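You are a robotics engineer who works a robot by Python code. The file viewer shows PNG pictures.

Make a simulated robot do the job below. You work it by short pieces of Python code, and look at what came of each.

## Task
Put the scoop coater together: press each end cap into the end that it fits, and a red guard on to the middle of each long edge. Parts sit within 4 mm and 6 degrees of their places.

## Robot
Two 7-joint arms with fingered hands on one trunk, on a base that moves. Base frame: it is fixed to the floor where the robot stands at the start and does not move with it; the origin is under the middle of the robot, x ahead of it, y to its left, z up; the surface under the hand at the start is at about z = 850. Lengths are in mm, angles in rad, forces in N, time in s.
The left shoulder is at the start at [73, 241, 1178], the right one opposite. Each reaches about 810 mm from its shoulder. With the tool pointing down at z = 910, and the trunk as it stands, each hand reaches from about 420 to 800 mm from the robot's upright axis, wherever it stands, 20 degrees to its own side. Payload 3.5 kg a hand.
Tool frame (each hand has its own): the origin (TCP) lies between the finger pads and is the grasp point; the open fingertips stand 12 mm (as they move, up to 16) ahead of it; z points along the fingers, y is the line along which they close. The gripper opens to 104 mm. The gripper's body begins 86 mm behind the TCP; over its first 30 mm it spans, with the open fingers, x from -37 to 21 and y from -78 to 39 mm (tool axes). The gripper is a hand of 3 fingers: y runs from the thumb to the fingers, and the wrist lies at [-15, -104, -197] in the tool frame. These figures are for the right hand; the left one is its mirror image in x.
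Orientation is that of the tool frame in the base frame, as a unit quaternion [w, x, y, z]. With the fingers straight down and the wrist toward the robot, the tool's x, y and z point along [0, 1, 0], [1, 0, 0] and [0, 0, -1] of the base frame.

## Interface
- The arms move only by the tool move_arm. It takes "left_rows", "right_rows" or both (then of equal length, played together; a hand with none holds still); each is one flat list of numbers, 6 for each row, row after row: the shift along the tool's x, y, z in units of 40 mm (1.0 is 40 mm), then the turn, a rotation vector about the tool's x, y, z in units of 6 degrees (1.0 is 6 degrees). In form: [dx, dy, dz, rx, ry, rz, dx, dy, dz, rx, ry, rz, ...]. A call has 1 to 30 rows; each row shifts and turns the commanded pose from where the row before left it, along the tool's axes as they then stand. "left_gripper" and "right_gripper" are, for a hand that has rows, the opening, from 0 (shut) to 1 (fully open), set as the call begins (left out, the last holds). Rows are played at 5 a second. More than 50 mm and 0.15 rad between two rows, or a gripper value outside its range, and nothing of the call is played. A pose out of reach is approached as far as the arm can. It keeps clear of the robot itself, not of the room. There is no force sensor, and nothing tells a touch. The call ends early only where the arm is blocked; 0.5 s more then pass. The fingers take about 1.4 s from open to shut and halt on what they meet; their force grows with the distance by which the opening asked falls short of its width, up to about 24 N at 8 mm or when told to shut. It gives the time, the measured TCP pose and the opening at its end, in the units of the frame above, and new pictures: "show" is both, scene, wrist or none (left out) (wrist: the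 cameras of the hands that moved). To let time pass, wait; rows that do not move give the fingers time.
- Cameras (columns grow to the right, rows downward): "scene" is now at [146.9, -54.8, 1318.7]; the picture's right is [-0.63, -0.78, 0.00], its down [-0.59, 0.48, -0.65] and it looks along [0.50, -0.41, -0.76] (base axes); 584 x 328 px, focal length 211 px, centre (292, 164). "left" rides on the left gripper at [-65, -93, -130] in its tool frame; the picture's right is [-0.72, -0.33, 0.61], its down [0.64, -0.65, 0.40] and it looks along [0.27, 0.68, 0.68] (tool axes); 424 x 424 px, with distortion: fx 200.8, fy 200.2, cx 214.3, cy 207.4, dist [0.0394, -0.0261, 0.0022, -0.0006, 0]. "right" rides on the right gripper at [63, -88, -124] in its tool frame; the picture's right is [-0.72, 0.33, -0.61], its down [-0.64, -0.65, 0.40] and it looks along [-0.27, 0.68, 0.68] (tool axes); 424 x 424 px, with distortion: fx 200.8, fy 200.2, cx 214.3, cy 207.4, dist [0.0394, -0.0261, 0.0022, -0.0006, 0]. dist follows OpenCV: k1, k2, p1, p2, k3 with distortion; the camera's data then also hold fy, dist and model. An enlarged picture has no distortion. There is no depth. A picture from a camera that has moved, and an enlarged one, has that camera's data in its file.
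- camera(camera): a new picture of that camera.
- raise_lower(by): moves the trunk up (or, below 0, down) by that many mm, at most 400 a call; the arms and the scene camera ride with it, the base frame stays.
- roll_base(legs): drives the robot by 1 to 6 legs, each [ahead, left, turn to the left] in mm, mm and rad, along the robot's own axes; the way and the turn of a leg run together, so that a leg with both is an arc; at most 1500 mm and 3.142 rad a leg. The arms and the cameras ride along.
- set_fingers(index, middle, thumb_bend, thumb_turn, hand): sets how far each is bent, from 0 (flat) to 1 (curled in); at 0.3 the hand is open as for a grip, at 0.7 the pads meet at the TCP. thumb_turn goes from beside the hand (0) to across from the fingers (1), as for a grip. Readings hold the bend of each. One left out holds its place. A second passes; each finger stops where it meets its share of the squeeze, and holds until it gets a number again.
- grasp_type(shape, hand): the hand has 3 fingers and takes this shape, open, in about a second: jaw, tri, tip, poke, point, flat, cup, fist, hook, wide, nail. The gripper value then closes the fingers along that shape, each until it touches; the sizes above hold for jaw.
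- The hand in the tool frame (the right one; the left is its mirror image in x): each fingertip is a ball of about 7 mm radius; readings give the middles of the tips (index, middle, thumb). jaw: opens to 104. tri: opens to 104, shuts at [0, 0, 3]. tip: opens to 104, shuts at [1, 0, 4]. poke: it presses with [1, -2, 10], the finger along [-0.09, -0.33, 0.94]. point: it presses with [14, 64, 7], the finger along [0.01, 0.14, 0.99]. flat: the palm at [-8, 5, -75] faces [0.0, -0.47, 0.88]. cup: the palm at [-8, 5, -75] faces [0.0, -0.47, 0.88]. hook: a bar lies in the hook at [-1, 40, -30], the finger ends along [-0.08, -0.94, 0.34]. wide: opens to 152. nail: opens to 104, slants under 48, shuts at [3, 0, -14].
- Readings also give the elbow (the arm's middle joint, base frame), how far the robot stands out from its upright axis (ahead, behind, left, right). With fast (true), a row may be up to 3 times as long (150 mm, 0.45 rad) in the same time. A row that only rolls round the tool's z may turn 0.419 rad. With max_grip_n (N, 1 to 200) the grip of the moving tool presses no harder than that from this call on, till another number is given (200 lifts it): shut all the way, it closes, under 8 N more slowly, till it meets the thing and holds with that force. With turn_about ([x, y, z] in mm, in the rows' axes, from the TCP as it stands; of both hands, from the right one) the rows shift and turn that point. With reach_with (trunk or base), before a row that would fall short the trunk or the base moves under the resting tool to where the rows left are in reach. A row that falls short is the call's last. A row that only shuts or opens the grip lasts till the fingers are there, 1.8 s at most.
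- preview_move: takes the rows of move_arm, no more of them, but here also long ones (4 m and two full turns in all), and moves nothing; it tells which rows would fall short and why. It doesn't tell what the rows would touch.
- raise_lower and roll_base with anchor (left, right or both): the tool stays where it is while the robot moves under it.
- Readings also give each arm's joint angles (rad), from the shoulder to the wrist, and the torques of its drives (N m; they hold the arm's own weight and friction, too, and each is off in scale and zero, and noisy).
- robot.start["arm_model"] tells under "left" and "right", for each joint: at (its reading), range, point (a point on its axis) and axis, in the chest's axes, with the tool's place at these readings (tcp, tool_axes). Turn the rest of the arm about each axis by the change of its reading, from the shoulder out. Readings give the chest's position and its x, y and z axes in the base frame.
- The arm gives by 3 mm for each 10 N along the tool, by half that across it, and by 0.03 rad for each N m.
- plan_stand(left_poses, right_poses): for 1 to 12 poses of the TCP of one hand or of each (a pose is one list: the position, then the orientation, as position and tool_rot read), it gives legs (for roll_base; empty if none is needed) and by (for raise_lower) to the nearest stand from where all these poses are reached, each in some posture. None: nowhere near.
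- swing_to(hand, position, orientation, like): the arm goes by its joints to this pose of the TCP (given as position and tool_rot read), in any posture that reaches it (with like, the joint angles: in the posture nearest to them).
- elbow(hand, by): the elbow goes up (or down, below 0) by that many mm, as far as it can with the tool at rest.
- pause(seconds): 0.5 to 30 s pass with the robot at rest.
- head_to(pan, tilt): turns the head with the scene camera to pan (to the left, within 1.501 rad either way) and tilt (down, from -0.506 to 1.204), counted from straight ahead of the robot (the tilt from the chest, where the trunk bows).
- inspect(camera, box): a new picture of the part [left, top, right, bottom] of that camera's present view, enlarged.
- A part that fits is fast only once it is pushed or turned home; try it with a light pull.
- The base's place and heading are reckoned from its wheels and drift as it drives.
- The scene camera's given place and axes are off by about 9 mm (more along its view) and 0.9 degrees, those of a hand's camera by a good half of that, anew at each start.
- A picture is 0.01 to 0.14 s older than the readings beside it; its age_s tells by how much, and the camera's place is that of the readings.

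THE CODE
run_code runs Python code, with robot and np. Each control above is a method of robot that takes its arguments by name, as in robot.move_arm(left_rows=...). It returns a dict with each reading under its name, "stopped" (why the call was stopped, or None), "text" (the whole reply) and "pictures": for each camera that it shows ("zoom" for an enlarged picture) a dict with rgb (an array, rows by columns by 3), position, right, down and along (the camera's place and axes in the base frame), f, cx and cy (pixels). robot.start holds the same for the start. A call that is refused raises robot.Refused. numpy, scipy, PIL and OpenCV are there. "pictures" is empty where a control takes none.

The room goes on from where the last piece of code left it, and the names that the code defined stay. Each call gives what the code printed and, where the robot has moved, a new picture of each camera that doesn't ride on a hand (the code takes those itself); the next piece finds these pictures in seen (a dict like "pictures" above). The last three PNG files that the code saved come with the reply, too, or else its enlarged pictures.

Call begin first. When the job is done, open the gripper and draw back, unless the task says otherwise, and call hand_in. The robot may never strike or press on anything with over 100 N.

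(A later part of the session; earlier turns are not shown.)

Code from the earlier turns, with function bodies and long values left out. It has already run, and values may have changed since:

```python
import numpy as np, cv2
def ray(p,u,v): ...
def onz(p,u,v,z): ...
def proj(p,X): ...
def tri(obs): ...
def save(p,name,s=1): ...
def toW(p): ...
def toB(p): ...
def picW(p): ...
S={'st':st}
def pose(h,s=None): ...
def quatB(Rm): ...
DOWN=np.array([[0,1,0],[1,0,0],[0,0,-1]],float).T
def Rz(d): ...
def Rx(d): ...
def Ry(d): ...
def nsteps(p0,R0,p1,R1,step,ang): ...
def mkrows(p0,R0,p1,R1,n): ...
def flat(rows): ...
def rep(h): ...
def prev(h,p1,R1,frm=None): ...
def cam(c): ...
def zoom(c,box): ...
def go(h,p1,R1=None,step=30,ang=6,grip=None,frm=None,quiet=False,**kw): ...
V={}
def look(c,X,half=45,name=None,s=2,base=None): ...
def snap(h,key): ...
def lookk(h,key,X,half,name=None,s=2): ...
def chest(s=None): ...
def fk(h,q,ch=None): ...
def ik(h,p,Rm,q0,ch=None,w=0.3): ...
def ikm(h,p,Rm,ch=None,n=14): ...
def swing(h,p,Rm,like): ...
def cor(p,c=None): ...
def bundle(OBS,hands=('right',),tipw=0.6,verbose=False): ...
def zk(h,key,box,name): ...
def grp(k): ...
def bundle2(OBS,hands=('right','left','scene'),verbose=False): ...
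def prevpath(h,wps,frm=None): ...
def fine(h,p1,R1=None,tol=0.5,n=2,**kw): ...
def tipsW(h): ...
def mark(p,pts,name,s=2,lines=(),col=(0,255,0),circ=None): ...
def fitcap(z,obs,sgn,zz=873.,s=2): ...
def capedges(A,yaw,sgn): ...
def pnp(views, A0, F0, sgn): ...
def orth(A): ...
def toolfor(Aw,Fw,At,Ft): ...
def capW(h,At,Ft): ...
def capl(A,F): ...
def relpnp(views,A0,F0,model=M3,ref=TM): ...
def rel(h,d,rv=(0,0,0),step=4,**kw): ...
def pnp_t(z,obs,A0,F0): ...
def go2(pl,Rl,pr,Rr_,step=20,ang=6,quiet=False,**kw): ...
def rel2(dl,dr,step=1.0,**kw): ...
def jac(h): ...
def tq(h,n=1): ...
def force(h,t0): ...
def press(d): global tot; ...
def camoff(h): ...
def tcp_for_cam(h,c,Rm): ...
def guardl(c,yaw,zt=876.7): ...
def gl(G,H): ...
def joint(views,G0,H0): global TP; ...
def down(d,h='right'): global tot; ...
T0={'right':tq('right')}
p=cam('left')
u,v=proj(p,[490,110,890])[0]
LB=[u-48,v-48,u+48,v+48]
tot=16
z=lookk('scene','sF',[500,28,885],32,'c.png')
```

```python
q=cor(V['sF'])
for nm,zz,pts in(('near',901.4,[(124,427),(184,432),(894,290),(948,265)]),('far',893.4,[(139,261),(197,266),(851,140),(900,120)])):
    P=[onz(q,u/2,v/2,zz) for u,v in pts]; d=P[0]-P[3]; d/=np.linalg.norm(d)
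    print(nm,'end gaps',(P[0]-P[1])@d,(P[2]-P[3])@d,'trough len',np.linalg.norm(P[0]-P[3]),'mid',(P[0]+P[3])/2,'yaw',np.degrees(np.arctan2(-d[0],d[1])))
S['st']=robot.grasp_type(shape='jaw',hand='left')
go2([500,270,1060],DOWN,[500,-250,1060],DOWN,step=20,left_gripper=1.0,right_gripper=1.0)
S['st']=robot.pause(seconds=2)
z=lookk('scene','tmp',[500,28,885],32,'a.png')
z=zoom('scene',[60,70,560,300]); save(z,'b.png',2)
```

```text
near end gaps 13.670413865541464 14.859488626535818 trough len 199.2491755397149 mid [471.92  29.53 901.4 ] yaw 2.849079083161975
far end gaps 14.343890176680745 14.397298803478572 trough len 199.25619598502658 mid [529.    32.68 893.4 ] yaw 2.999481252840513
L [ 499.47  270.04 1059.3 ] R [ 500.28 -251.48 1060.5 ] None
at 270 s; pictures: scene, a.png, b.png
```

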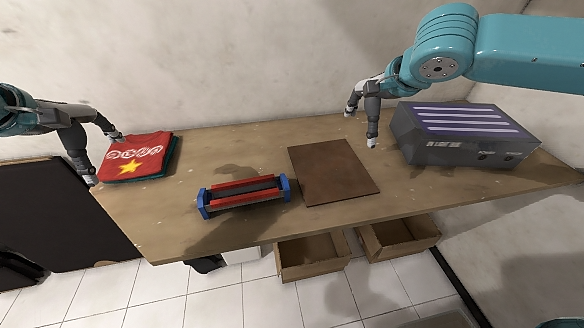

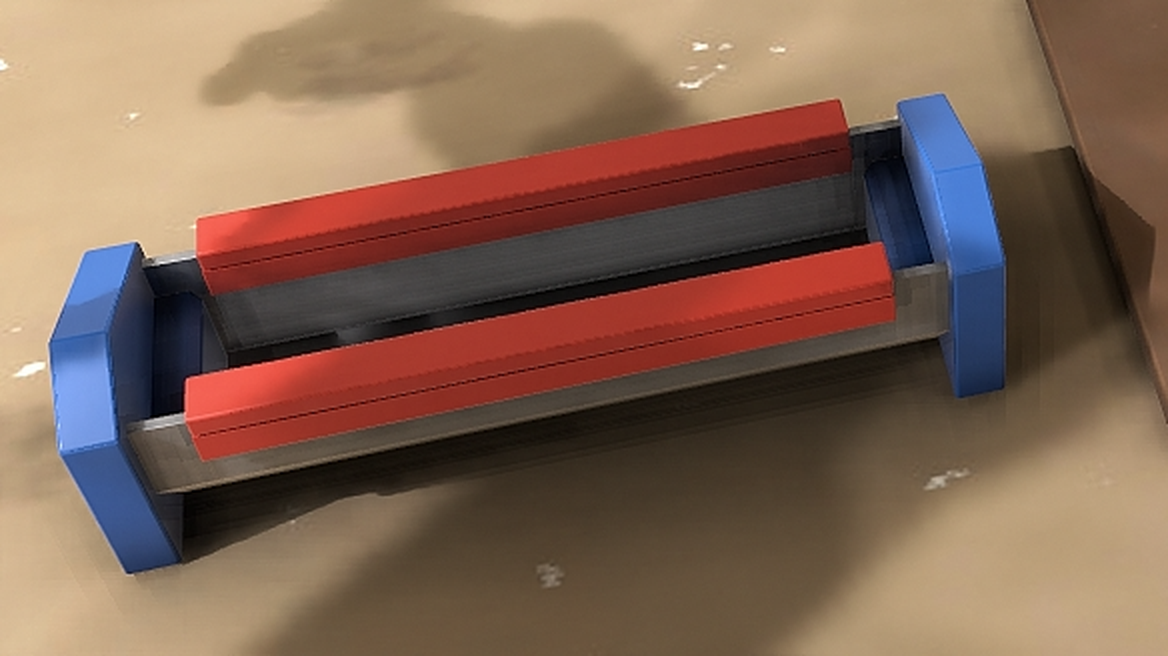

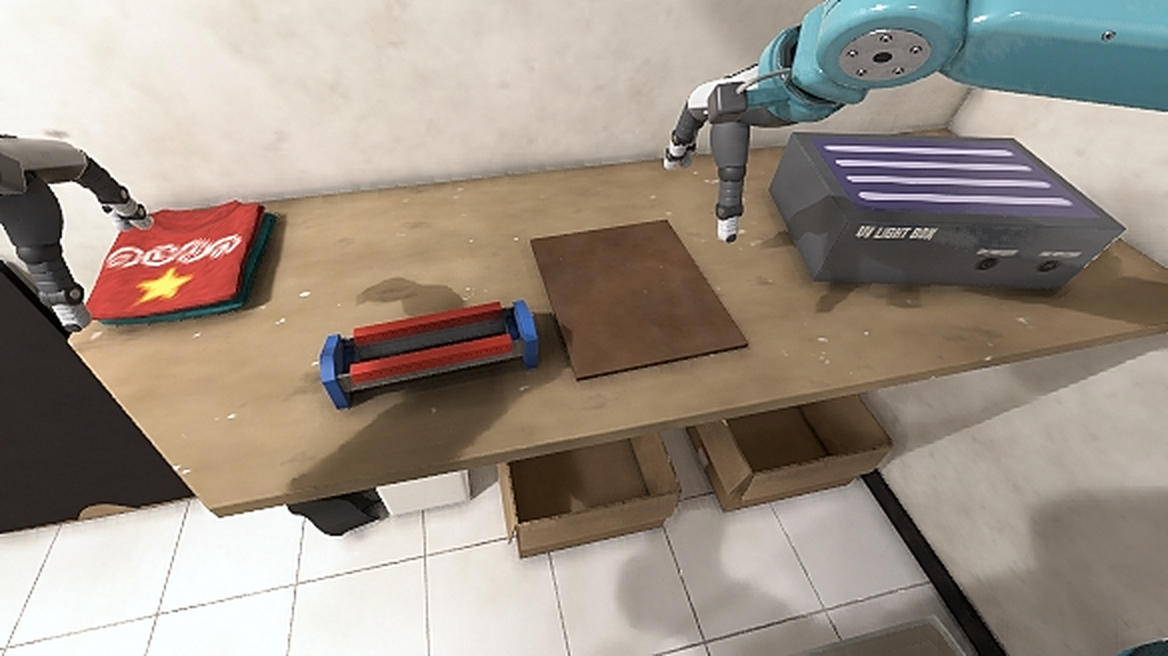

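Request:
hand_in()

```text
Handed in.
```

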